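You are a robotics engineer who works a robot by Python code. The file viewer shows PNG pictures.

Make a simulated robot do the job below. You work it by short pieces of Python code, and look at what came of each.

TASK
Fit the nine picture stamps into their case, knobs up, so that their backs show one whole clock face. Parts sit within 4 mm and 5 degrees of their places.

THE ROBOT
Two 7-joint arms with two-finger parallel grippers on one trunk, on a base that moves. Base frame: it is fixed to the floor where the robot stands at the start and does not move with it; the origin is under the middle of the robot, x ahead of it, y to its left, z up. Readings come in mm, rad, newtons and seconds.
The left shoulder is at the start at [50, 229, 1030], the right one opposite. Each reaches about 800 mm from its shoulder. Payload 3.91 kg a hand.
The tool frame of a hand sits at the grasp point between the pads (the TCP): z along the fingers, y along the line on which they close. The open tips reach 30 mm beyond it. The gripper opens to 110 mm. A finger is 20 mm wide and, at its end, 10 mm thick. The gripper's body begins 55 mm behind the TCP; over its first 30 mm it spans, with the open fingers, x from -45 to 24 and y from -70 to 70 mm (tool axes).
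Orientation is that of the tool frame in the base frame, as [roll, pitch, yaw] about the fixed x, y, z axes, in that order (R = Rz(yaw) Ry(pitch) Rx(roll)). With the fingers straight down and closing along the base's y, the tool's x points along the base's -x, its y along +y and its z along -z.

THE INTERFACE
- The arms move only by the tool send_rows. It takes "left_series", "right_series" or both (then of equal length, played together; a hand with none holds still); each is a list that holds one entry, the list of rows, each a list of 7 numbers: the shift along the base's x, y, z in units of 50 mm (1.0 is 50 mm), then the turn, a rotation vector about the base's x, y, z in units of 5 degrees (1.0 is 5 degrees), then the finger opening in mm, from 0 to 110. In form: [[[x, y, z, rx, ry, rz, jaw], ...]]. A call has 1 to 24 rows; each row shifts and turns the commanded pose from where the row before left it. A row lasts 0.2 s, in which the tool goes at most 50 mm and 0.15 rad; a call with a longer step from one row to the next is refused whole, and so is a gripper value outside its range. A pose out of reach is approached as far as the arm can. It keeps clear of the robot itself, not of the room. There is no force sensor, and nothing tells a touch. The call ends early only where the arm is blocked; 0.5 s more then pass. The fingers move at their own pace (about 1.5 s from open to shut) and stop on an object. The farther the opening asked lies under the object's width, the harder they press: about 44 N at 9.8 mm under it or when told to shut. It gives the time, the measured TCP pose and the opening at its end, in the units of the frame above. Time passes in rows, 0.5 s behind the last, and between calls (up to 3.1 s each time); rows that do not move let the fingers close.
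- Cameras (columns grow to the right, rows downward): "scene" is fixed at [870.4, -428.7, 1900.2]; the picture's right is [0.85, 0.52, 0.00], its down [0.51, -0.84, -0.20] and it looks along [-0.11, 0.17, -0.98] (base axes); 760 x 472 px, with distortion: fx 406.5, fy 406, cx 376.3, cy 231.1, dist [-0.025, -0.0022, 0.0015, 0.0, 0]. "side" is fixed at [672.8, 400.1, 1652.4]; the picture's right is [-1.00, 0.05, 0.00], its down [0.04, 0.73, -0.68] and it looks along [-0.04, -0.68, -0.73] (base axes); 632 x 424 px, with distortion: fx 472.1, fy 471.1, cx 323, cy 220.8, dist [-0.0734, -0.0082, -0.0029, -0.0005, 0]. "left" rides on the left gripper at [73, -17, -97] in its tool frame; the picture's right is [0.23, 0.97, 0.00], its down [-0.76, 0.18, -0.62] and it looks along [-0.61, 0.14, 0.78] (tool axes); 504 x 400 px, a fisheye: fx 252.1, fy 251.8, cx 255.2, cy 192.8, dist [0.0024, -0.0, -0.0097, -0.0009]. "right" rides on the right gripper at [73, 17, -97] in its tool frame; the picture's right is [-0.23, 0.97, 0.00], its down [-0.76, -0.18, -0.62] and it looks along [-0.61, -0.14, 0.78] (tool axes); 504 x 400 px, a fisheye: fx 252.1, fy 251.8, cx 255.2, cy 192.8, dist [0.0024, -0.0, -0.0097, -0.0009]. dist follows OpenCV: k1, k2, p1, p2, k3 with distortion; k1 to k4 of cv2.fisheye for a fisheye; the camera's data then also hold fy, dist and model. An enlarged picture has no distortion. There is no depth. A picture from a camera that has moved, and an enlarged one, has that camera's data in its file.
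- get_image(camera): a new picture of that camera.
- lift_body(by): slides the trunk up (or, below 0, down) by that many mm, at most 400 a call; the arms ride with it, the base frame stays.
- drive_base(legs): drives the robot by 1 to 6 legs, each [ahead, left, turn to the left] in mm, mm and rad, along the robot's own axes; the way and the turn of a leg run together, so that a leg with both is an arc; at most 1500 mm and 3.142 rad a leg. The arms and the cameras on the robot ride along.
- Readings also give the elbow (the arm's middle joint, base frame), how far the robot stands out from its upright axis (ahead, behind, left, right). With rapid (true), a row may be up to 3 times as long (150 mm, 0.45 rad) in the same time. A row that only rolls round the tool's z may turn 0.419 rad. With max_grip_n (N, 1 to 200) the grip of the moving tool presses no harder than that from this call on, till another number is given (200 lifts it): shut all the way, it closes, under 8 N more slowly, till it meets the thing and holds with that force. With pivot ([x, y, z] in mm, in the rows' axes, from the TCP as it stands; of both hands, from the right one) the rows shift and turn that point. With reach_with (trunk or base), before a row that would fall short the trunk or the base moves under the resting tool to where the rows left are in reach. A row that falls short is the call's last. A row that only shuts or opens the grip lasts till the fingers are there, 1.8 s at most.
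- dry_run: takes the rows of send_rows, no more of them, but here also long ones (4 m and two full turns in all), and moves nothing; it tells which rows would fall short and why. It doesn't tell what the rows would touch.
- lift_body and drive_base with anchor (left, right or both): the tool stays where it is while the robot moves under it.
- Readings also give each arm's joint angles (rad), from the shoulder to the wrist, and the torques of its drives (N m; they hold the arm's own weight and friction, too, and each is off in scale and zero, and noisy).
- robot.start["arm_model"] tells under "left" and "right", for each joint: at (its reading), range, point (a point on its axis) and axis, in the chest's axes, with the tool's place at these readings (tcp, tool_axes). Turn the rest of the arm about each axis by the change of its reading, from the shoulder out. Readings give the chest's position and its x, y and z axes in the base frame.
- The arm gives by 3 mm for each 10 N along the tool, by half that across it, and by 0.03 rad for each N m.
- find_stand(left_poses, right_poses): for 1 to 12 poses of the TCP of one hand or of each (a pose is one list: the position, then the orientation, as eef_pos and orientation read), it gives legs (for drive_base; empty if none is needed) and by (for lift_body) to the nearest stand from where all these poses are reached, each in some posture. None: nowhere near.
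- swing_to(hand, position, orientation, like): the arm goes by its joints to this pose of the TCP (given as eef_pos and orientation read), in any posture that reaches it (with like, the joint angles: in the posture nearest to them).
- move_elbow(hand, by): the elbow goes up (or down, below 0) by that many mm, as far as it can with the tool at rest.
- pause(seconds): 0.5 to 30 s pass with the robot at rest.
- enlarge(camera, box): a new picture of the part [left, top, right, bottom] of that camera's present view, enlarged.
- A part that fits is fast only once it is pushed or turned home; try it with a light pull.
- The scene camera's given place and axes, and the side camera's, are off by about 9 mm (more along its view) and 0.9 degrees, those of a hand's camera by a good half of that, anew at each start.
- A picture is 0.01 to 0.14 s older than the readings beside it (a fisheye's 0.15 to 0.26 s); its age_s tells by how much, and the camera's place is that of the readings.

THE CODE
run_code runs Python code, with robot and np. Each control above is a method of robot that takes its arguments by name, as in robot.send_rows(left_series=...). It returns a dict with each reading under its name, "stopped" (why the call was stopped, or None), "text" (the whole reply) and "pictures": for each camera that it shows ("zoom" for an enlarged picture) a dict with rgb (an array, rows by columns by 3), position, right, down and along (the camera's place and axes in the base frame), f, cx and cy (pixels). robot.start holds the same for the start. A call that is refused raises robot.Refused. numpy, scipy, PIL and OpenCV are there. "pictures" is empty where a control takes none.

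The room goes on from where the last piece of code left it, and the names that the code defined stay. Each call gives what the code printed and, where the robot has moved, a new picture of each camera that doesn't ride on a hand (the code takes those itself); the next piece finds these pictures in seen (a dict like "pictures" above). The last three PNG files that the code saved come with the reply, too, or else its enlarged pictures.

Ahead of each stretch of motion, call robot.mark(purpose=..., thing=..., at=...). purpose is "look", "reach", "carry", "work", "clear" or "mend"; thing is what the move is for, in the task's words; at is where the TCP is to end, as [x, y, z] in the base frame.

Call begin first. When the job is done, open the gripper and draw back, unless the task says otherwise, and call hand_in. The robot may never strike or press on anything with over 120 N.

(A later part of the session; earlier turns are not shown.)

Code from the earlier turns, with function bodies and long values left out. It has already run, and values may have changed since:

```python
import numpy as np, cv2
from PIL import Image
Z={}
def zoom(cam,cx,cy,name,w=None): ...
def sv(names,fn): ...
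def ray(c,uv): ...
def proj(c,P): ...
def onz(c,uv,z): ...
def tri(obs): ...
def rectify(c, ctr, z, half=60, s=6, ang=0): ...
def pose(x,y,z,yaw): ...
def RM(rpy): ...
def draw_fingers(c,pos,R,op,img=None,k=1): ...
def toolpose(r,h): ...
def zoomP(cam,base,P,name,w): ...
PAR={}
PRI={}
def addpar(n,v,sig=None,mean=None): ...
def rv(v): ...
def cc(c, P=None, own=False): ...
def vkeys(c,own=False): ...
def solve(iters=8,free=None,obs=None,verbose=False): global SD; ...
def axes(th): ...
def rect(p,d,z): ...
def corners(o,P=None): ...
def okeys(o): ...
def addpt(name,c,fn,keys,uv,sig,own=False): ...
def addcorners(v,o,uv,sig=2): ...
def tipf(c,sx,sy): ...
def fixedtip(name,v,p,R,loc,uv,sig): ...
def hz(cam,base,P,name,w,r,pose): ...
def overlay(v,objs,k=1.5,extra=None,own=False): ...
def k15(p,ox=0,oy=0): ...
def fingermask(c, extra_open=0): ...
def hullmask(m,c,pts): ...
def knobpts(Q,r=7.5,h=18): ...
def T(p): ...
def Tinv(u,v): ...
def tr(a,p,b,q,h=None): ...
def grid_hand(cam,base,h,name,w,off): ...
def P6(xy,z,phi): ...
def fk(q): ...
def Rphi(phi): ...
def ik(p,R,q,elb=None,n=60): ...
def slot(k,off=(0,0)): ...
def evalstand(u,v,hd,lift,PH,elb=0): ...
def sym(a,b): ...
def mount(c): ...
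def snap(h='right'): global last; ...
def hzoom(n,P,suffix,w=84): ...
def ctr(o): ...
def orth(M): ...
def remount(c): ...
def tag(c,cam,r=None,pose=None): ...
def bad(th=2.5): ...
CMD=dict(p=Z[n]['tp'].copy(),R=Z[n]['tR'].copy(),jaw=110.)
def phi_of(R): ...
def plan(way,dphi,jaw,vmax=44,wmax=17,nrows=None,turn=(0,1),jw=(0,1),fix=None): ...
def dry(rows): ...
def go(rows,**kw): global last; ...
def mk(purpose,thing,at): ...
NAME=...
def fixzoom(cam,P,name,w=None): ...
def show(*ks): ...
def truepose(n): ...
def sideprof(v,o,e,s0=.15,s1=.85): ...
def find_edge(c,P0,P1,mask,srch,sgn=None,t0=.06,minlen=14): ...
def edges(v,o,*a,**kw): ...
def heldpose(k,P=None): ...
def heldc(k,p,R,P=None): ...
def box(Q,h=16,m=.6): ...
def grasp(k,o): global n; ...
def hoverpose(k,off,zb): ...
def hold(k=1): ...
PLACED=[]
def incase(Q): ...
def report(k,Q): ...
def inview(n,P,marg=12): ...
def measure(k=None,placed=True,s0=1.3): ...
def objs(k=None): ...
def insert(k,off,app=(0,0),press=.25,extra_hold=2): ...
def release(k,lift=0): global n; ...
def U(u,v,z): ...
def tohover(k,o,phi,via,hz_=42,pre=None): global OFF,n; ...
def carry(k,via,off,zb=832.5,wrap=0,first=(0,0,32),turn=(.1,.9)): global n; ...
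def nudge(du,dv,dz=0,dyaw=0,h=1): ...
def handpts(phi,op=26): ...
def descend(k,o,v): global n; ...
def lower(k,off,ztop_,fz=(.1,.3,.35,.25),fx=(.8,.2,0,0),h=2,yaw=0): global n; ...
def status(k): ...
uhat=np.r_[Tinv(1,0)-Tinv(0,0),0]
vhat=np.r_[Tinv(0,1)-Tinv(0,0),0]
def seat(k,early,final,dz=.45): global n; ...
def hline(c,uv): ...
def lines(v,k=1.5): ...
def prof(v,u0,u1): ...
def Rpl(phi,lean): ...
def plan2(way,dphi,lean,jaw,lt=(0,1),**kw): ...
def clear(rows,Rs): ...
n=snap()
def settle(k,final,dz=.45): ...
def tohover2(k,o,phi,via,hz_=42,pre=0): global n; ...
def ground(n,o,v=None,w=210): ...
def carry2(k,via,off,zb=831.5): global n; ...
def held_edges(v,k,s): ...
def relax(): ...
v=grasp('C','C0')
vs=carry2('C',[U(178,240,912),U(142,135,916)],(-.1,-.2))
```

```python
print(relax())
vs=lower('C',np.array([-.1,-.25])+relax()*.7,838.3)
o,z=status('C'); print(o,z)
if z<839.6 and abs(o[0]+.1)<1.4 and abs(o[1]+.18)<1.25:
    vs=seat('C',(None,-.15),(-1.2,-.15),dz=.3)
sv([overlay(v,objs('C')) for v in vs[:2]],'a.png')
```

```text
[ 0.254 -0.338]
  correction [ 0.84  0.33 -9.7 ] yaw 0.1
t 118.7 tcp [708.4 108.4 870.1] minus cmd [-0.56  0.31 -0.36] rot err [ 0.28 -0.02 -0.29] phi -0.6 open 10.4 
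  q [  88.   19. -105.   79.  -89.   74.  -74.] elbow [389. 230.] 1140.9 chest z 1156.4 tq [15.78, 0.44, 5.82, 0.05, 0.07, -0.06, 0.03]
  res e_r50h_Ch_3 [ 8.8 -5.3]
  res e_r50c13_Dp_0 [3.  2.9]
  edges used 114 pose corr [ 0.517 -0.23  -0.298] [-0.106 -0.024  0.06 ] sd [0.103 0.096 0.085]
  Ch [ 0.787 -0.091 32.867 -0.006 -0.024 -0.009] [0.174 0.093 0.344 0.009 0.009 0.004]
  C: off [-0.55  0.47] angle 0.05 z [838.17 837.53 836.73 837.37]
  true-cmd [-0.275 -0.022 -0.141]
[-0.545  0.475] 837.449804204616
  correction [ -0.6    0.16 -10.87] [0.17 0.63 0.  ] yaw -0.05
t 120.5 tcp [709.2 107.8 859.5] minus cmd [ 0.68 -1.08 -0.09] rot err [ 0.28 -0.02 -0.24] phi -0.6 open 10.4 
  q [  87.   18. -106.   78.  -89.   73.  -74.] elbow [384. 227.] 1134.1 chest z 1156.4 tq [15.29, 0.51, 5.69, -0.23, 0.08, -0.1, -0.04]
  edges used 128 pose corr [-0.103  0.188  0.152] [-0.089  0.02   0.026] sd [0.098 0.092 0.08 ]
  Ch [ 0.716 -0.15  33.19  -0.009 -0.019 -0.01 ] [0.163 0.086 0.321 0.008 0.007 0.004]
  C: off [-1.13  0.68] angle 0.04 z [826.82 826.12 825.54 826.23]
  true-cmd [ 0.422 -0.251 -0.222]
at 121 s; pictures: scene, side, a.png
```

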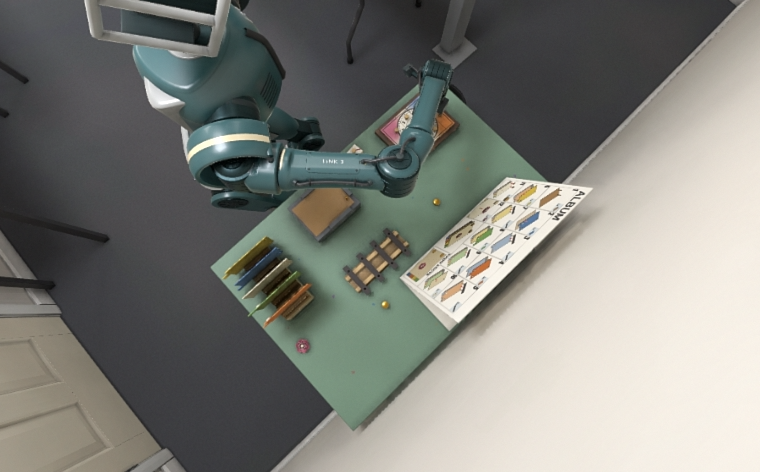

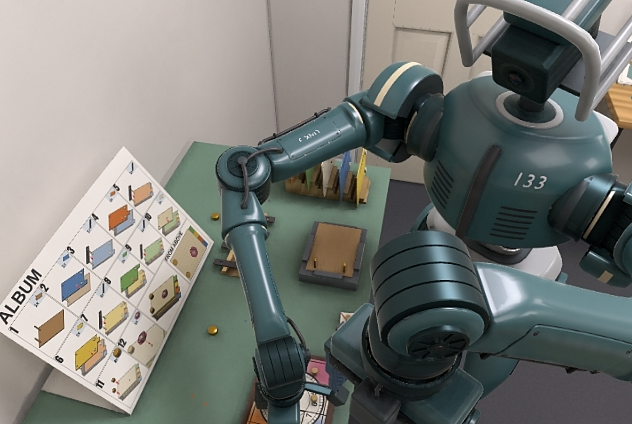

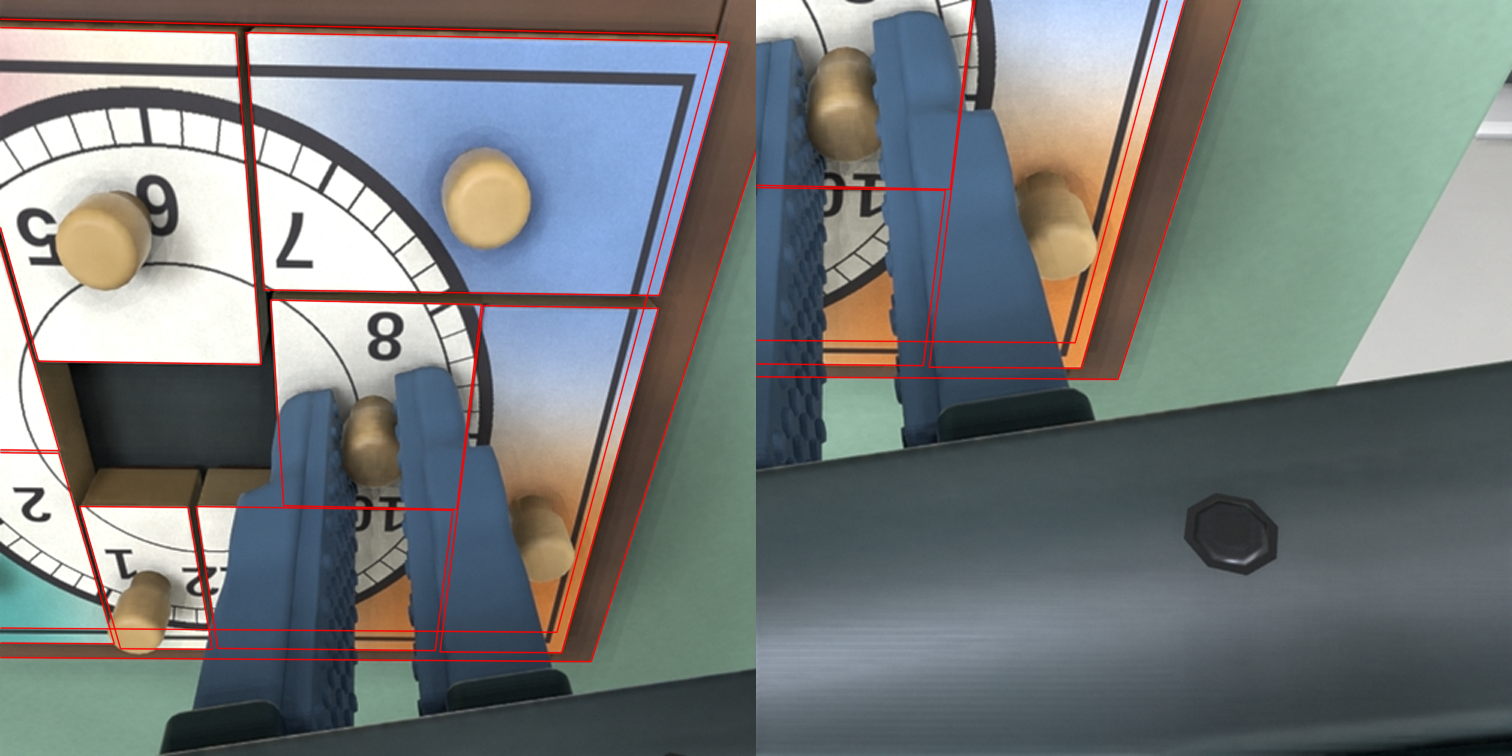

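```python
vs=release('C'); Z['t1']=Z[overlay(vs[0],objs())]
OFF=np.array([.4,-.3,-.3])
v=tohover2('A','A0',-25,[U(190,80,912),U(280,52,914)],pre=-14*uhat+3*vhat)
sv(['t1',overlay(v,['A0']),'t_full'],'a.png')
```

```text
t 121.1 tcp [709.3 107.8 859.4] minus cmd [ 0.78 -1.08 -0.19] rot err [ 0.28 -0.02 -0.24] phi -0.6 open 26.4 
  q [  87.   18. -106.   78.  -89.   73.  -74.] elbow [384. 227.] 1134.1 chest z 1156.4 tq [15.58, 0.61, 5.6, 0.04, 0.08, -0.07, 0.01]
  res e_r52c3_Cp_3 [-2.   3.3]
  res e_r52c5_Ep_1 [3.7 0.7]
  res e_r52c11_Ep_1 [0.6 3.5]
  res e_r52c12_Ep_1 [0.7 3.9]
  edges used 151 pose corr [-0.23   0.207  0.134] [-0.071  0.031  0.044] sd [0.095 0.089 0.078]
  D: off [ 0.52 -0.8 ] angle -0.03 z [826.27 826.27 826.27 826.27]
  H: off [-0.12 -0.61] angle 0.10 z [826.27 826.27 826.27 826.27]
  E: off [-0.66  0.85] angle 0.02 z [826.27 826.27 826.27 826.27]
  G: off [ 0.48 -0.45] angle -0.03 z [826.27 826.27 826.27 826.27]
  F: off [ 0.74 -1.1 ] angle 0.02 z [826.27 826.27 826.27 826.27]
  I: off [0.46 0.51] angle 0.12 z [826.27 826.27 826.27 826.27]
  B: off [-0.3   0.37] angle -0.30 z [826.27 826.27 826.27 826.27]
  C: off [-1.03  0.27] angle -0.42 z [826.27 826.27 826.27 826.27]
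10 every row is in reach [447 298 333]
t 123.6 tcp [586.7 -84.6 892.2] minus cmd [ 0.62  1.37 -0.28] rot err [-0.1  -0.03  0.04] phi -25.0 open 26.4 
  q [  93.   39. -109.  135. -101.   76.  -13.] elbow [478. 293.] 1155.0 chest z 1151.3 tq [10.61, 0.11, 4.82, 0.98, 0.15, -0.01, -0.01]
at 124 s; pictures: scene, side, a.png
```

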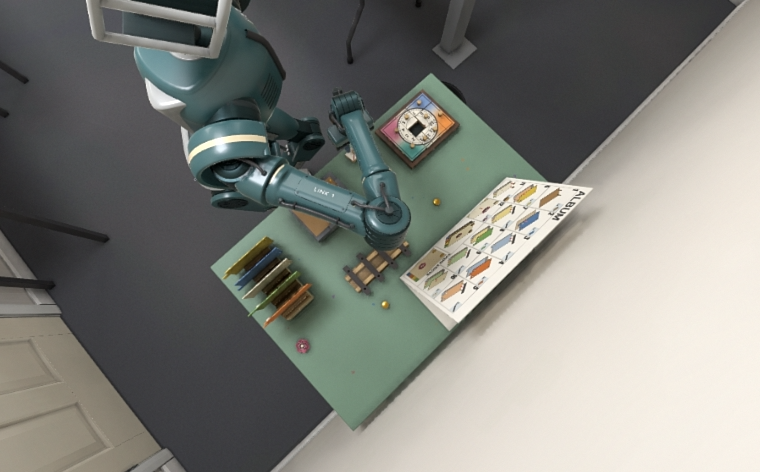

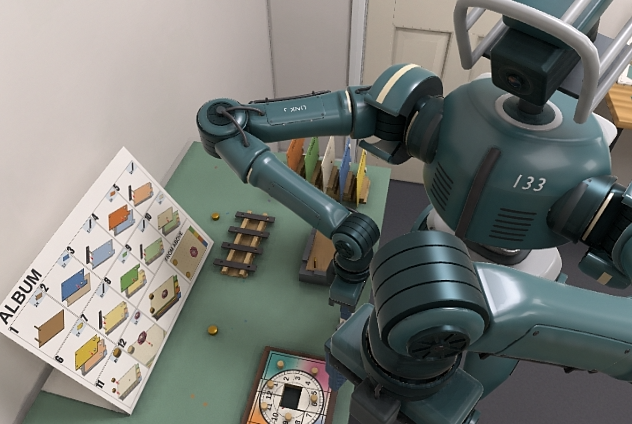

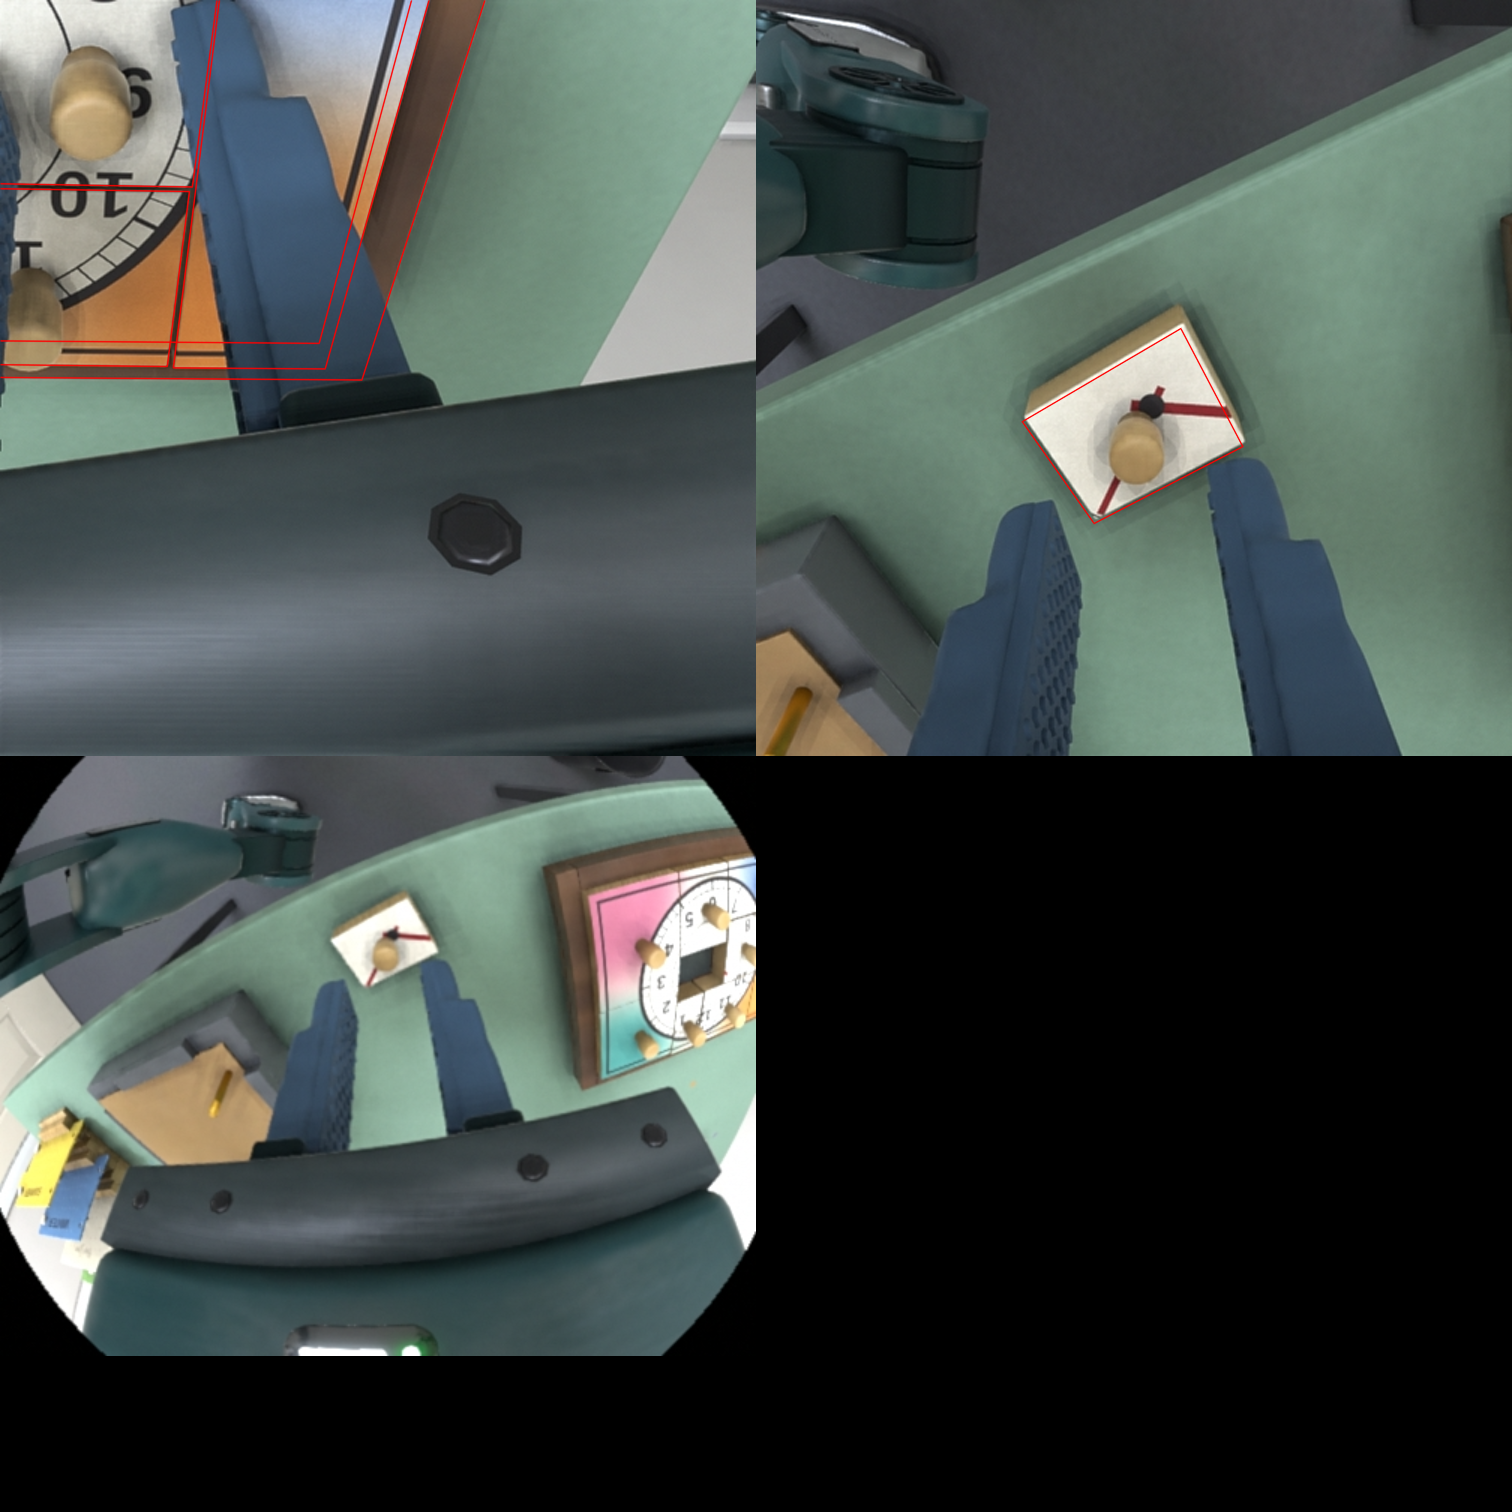

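```python
PRI[Z[n]['pose']]=(np.zeros(6),np.array([2.,2.,2.,.002,.002,.002]))
OFF=np.array([.8,0,-.5])
descend('A','A0',v); v=grasp('A','A0'); Z['t1']=Z[overlay(v,[heldc('A',*truepose(n))])]
OFF=np.array([-.3,-.4,.4])
vs=carry2('A',[U(305,48,912),U(205,94,916)],(-.2,-.1),zb=831)
sv(['t1']+[overlay(v,objs('A')) for v in vs[:1]],'a.png')
```

```text
A0 [586.478 -86.264  -0.139] [0.098 0.104 0.002]
t 124.9 tcp [585.8 -86.7 851.7] minus cmd [ 0.12 -0.44  1.02] rot err [-0.1  -0.03  0.04] phi -25.0 open 26.4 
  q [  89.   38. -114.  133. -108.   73.  -13.] elbow [474. 289.] 1135.4 chest z 1151.5 tq [10.28, 1.1, 4.48, 1.96, -0.03, -0.13, 0.01]
t 126.5 tcp [585.8 -86.7 851.7] minus cmd [ 0.12 -0.44  1.02] rot err [-0.1  -0.03  0.04] phi -25.0 open 10.4 
  q [  89.   38. -114.  133. -108.   73.  -13.] elbow [474. 289.] 1135.5 chest z 1151.5 tq [10.28, 0.71, 4.47, 1.79, 0.05, -0.08, 0.01]
  Ah [ 0.076 -0.068 34.189  0.002  0.003 -0.003] [0.244 0.109 0.487 0.009 0.014 0.006]
12 -7.2 every row is in reach [440 290 329]
t 129.6 tcp [704.2  67.8 880.9] minus cmd [ 0.21 -0.05  0.11] rot err [-0.18 -0.38  0.23] phi -32.2 open 10.4 
  q [  91.   26. -105.   91.  -90.   75.  -38.] elbow [418. 255.] 1147.8 chest z 1151.8 tq [14.39, 0.6, 5.95, -0.12, 0.06, -0.07, 0.0]
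  res e_r55c1_Fp_3 [0.1 3.1]
  edges used 118 pose corr [ 0.051 -0.048 -0.749] [ 0.024 -0.004 -0.016] sd [0.088 0.087 0.077]
  Ah [ 0.113 -0.104 34.15  -0.001  0.007 -0.003] [0.227 0.102 0.451 0.009 0.014 0.005]
  A: off [-0.79  0.31] angle 0.19 z [847.33 847.18 847.2  847.34]
  true-cmd [0.087 0.109 0.624]
  D: off [ 0.53 -0.8 ] angle -0.03 z [826.22 826.22 826.22 826.22]
  H: off [-0.13 -0.6 ] angle 0.10 z [826.22 826.22 826.22 826.22]
  E: off [-0.67  0.86] angle 0.02 z [826.22 826.22 826.22 826.22]
  G: off [ 0.48 -0.45] angle -0.04 z [826.22 826.22 826.22 826.22]
  F: off [ 0.74 -1.09] angle 0.02 z [826.22 826.22 826.22 826.22]
  I: off [0.46 0.52] angle 0.12 z [826.22 826.22 826.22 826.22]
  B: off [-0.31  0.38] angle -0.28 z [826.22 826.22 826.22 826.22]
  C: off [-1.01  0.24] angle -0.40 z [826.22 826.22 826.22 826.22]
at 130 s; pictures: scene, side, a.png
```

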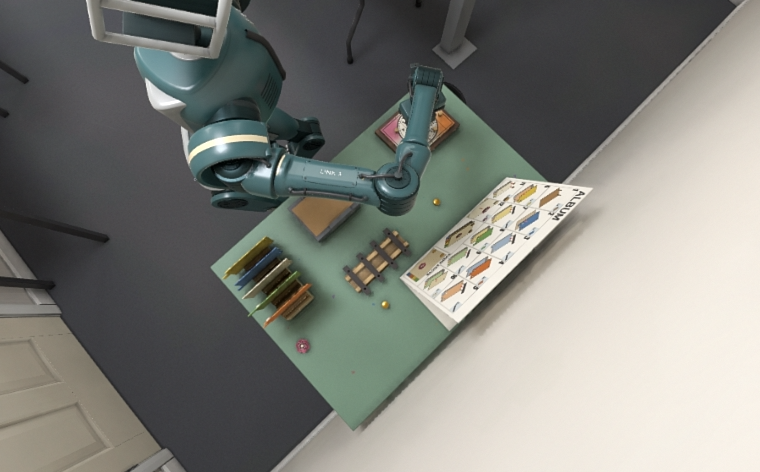

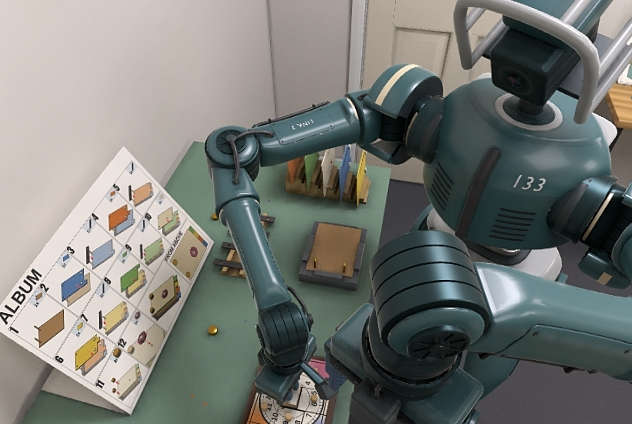

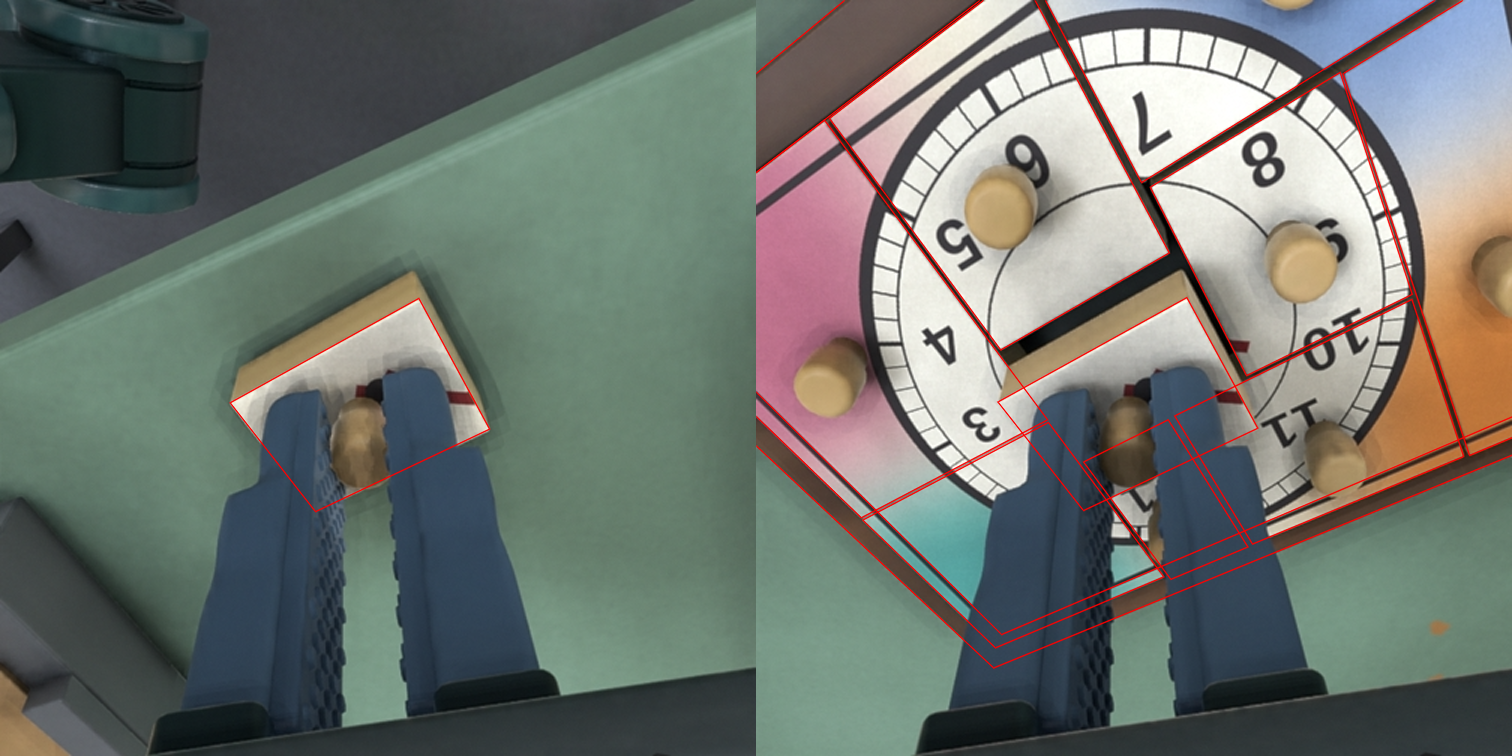

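```python
vs=lower('A',np.array([-.2,-.1])+relax()*.5,838.3)
o,z=status('A'); print(o,z)
if z<839.6 and abs(o[0]+.2)<1.5 and abs(o[1]+.1)<1.25:
    vs=seat('A',(-.2,-.1),(-.2,-.1),dz=.3)
sv([overlay(v,objs('A')) for v in vs[:1]],'a.png')
```

```text
correction [-0.47 -0.45 -8.96] yaw -0.19
t 130.9 tcp [702.9  66.9 872.1] minus cmd [-0.62 -0.51  0.27] rot err [-0.15 -0.33 -0.03] phi -32.4 open 10.4 
  q [  90.   25. -106.   91.  -91.   74.  -38.] elbow [414. 255.] 1146.3 chest z 1151.9 tq [14.62, 0.41, 5.9, 0.14, 0.06, -0.08, -0.01]
  res e_r56h_Ah_3 [ 1.7 -4.9]
  edges used 128 pose corr [ 0.236 -0.017  0.841] [ 0.004 -0.001 -0.064] sd [0.084 0.083 0.074]
  Ah [ 0.253 -0.086 33.933 -0.004  0.015 -0.006] [0.212 0.095 0.43  0.009 0.013 0.004]
  A: off [-0.29  0.05] angle -0.16 z [839.06 838.69 838.93 839.3 ]
  true-cmd [0.296 0.034 1.102]
[-0.285  0.046] 838.9944417373899
  correction [ -0.16  -0.04 -12.54] [0. 0. 0.] yaw 0.16
t 132.6 tcp [703.1  67.4 858.4] minus cmd [-0.25  0.04 -0.89] rot err [-0.09 -0.23 -0.19] phi -32.3 open 10.4 
  q [  88.   25. -106.   90.  -92.   73.  -38.] elbow [415. 252.] 1139.8 chest z 1151.9 tq [14.06, 0.81, 5.36, 0.22, 0.09, -0.12, 0.0]
  edges used 122 pose corr [ 0.735 -0.388  0.105] [ 0.039 -0.057 -0.034] sd [0.082 0.08  0.073]
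  Ah [ 0.231 -0.105 33.918 -0.003  0.014 -0.005] [0.199 0.089 0.413 0.008 0.013 0.004]
  A: off [-0.26 -0.16] angle -0.20 z [825.96 825.61 825.84 826.19]
  true-cmd [0.231 0.132 0.529]
at 133 s; pictures: scene, side, a.png
```

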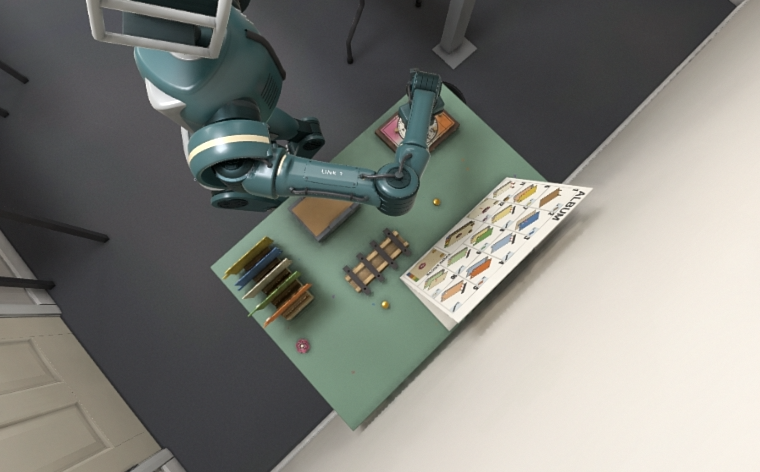

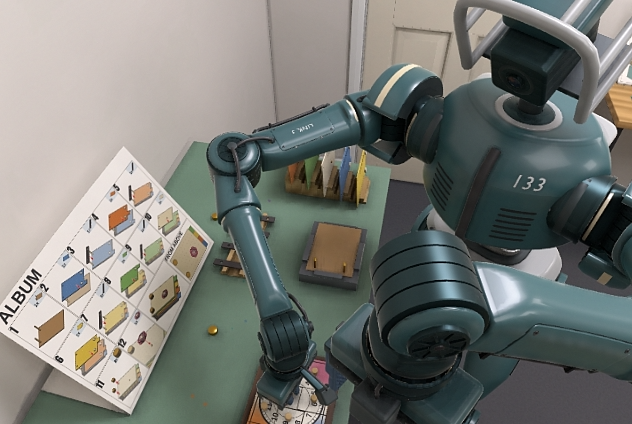

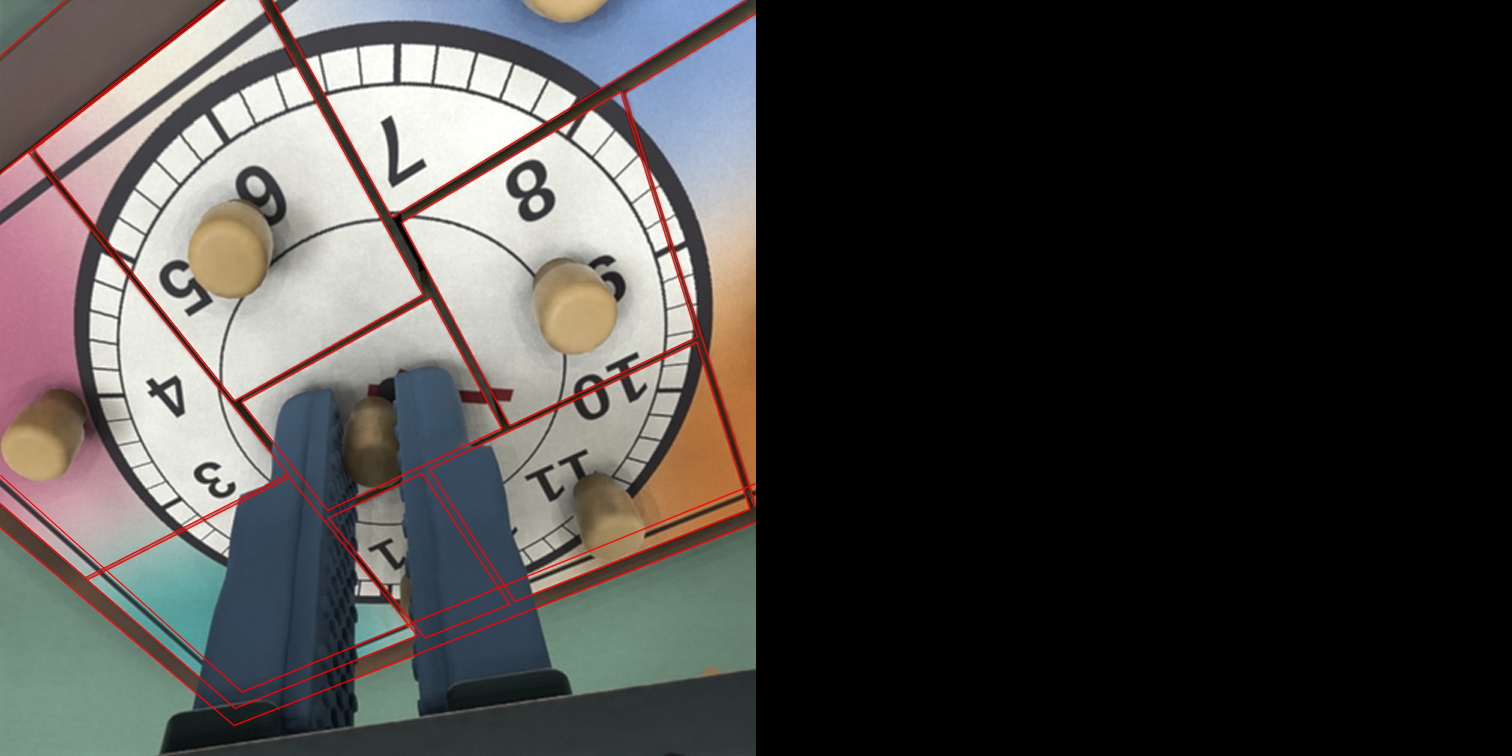

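```python
vs=release('A')
p0=CMD['p']; end=U(345,190,1000)
rows,Rs=plan2([p0,p0+[0,0,45],U(230,125,965),end],0,0,110,vmax=40,jw=(.25,1))
t=dry(rows); print(len(rows),t,clear(rows,Rs).min(1)); assert t.startswith('every')
mk('clear',NAME['A'],end); go(np.vstack([rows,hold(2)]))
fixzoom('scene',ctr('case'),'s_fin'); fixzoom('side',ctr('case'),'d_fin',w=140)
zt=PAR['ztop'][0]+PAR['floor'][0]; im=rectify(cc(Z['s_fin']),PAR['case'][:2],zt,half=105,s=5,ang=np.degrees(PAR['case'][2]))
Image.fromarray(im[100:-100]).save('b.png')
sv([overlay('s_fin',[j+'p' for j in PLACED]+['caseo'],1.3),lines('d_fin',1.3)],'a.png')
```

```text
t 133.2 tcp [703.   67.4 858.3] minus cmd [-0.35  0.04 -0.99] rot err [-0.09 -0.23 -0.19] phi -32.3 open 26.6 
  q [  88.   25. -106.   90.  -92.   73.  -38.] elbow [415. 252.] 1139.8 chest z 1151.8 tq [14.71, 0.94, 5.85, 0.28, 0.05, -0.08, 0.03]
  edges used 141 pose corr [ 0.803 -0.363  0.04 ] [ 0.027 -0.024 -0.018] sd [0.08  0.078 0.072]
  D: off [ 0.55 -0.8 ] angle -0.02 z [826.12 826.12 826.12 826.12]
  H: off [-0.14 -0.6 ] angle 0.09 z [826.12 826.12 826.12 826.12]
  E: off [-0.71  0.86] angle 0.02 z [826.12 826.12 826.12 826.12]
  G: off [ 0.49 -0.46] angle -0.04 z [826.12 826.12 826.12 826.12]
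  F: off [ 0.76 -1.08] angle 0.02 z [826.12 826.12 826.12 826.12]
  I: off [0.47 0.53] angle 0.12 z [826.12 826.12 826.12 826.12]
  B: off [-0.34  0.39] angle -0.25 z [826.12 826.12 826.12 826.12]
  C: off [-1.04  0.23] angle -0.34 z [826.12 826.12 826.12 826.12]
  A: off [-0.18 -0.15] angle -0.57 z [826.12 826.12 826.12 826.12]
10 every row is in reach [356 228 291]
t 139.3 tcp [ 737.7 -125.8  999.7] minus cmd [-1.08 -0.23 -0.3 ] rot err [ 0.02  0.04 -0.25] phi -32.3 open 25.8 
  q [ 108.   65. -102.  124.  -81.   89.  -44.] elbow [619. 314.] 1191.4 chest z 1146.4 tq [9.35, -1.19, 5.33, -0.66, 0.08, -0.07, 0.02]
at 139 s; pictures: scene, side, b.png, a.png
```

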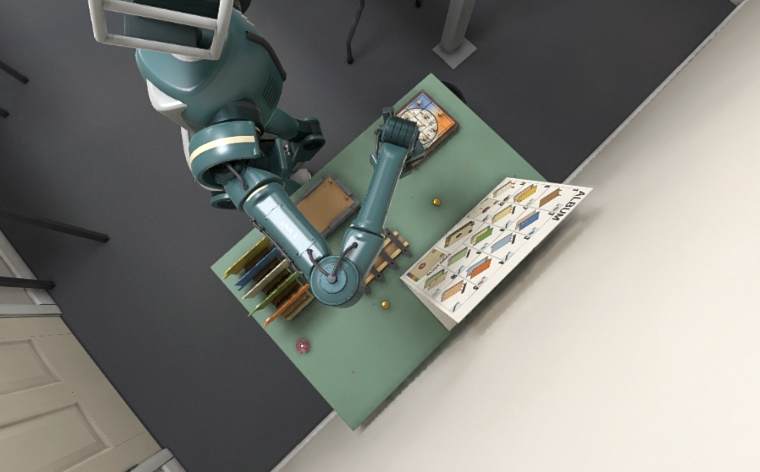

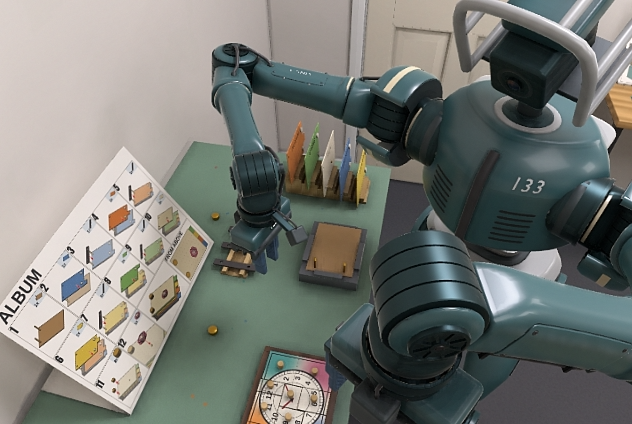

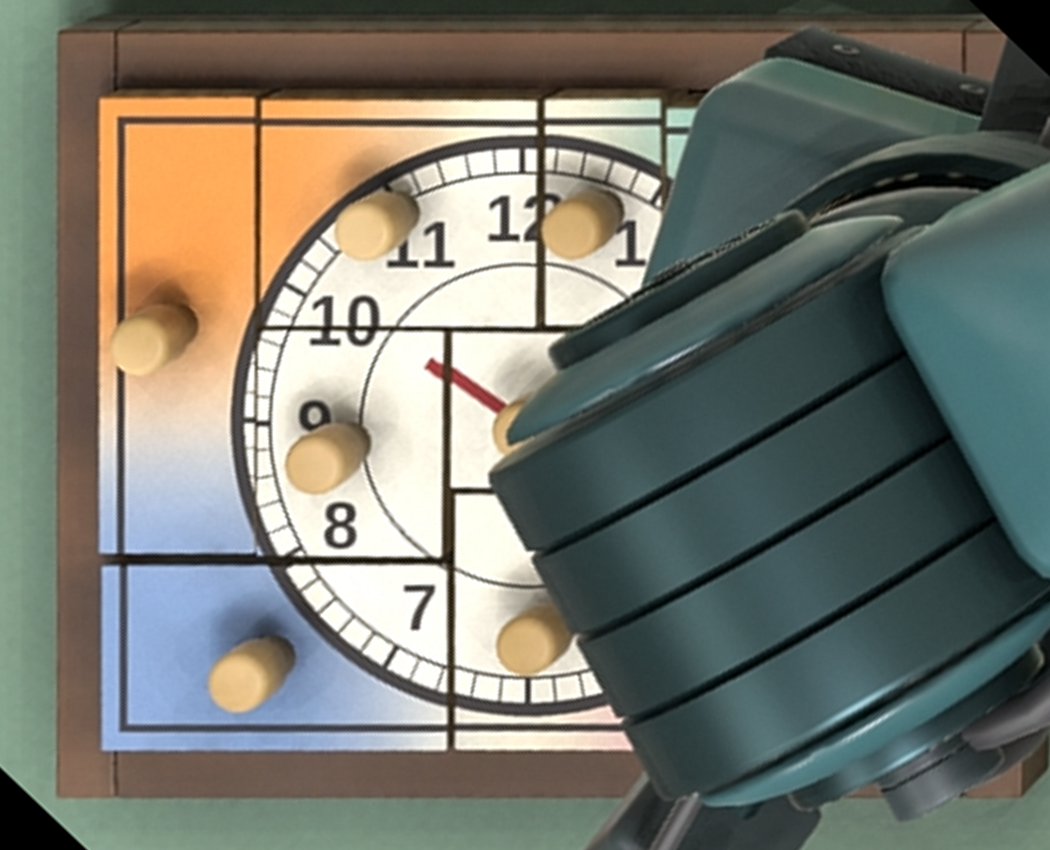

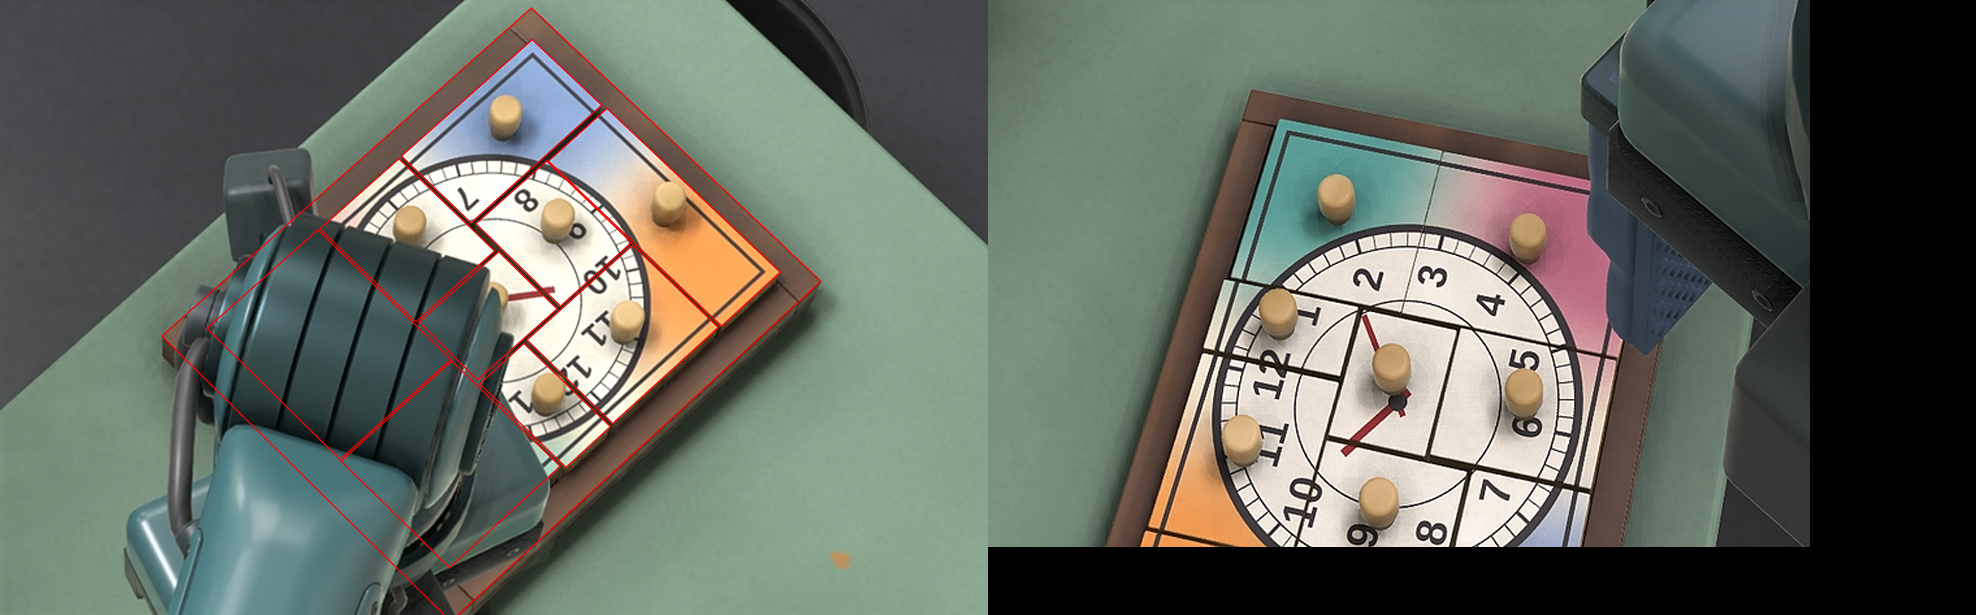

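```python
go([[0,0,0,0,0,0,110]])
s1=robot.get_image(camera='scene')['pictures']['scene']; d1=robot.get_image(camera='side')['pictures']['side']
def pairz(old,new_name,cam,cx,cy,w):
    zoom(cam,cx,cy,new_name,w); a=Z[old]['rgb'].astype(float); b=Z[new_name]['rgb'].astype(float)
    Z['t_'+new_name]=dict(rgb=np.clip(np.abs(a-b)*3,0,255).astype(np.uint8)); return 't_'+new_name
sv([pairz('d_alb','f1','side',130,280,420),pairz('s_alb','f2','scene',490,250,260),pairz('s_rack','f3','scene',270,285,160),pairz('d_rack','f4','side',325,165,140),pairz('s_EG','f5','scene',355,330,None),pairz('s_case6','f6','scene',417,128,None)],'a.png')
```

```text
t 140.7 tcp [ 737.7 -125.9  999.7] minus cmd [-1.08 -0.33 -0.3 ] rot err [ 0.02  0.04 -0.25] phi -32.3 open 109.8 
  q [ 108.   65. -102.  124.  -81.   89.  -44.] elbow [619. 314.] 1191.4 chest z 1146.4 tq [9.28, -1.18, 5.31, -0.6, 0.07, -0.09, 0.02]
at 141 s; pictures: scene, side, a.png
```

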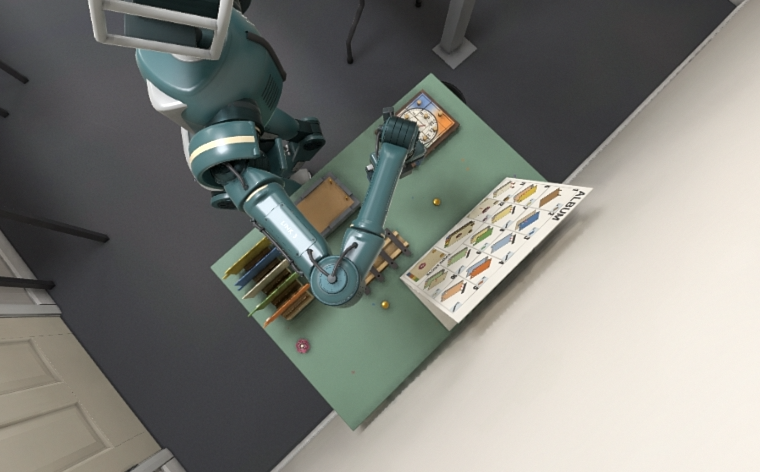

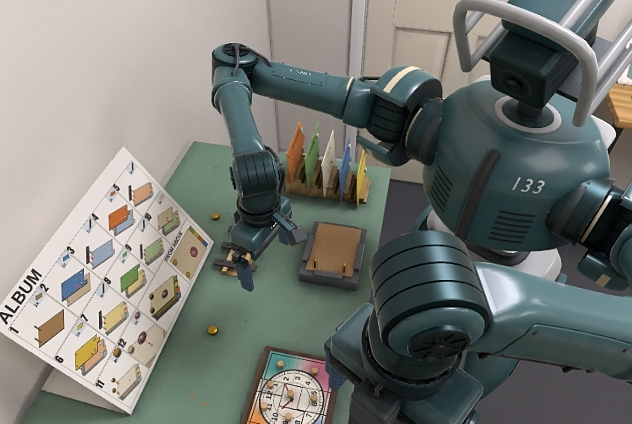

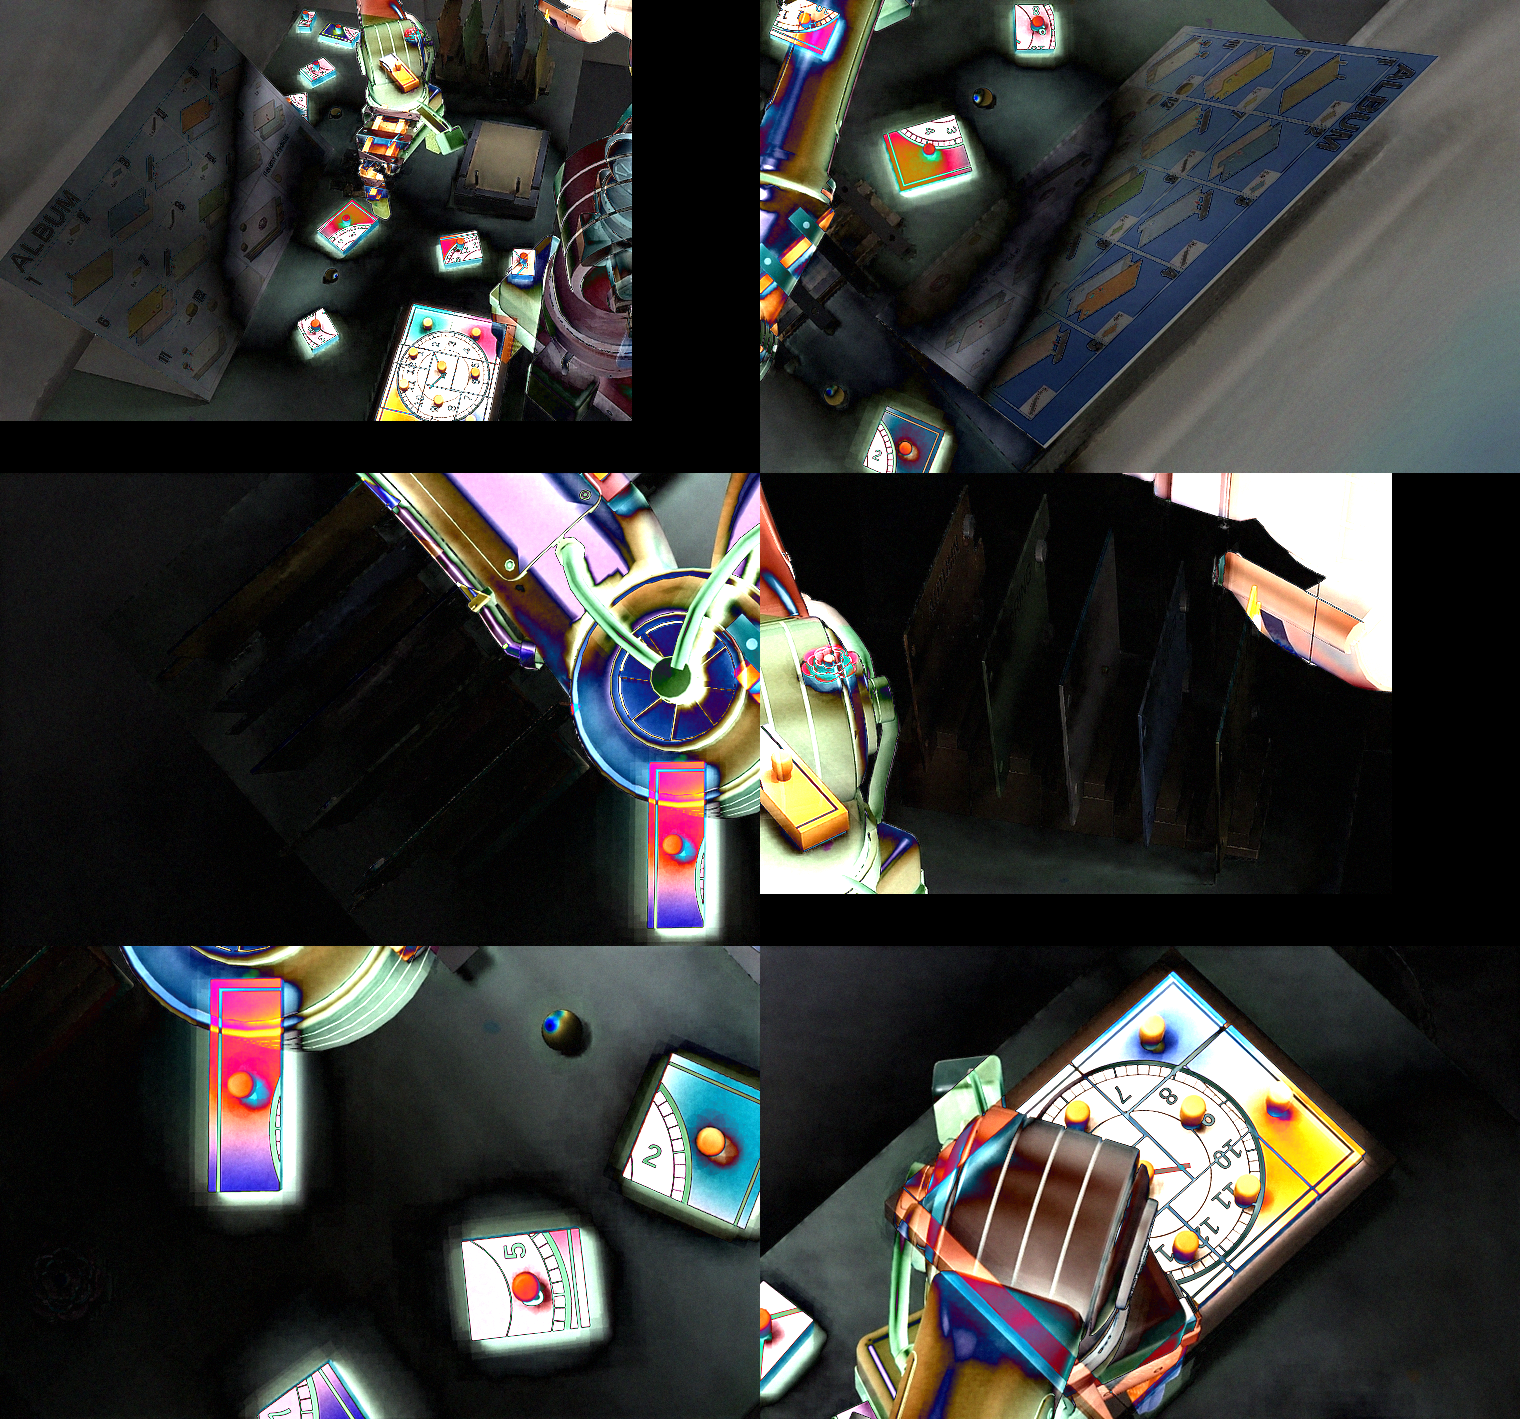

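Request:
hand_in()

```text
Handed in.
```

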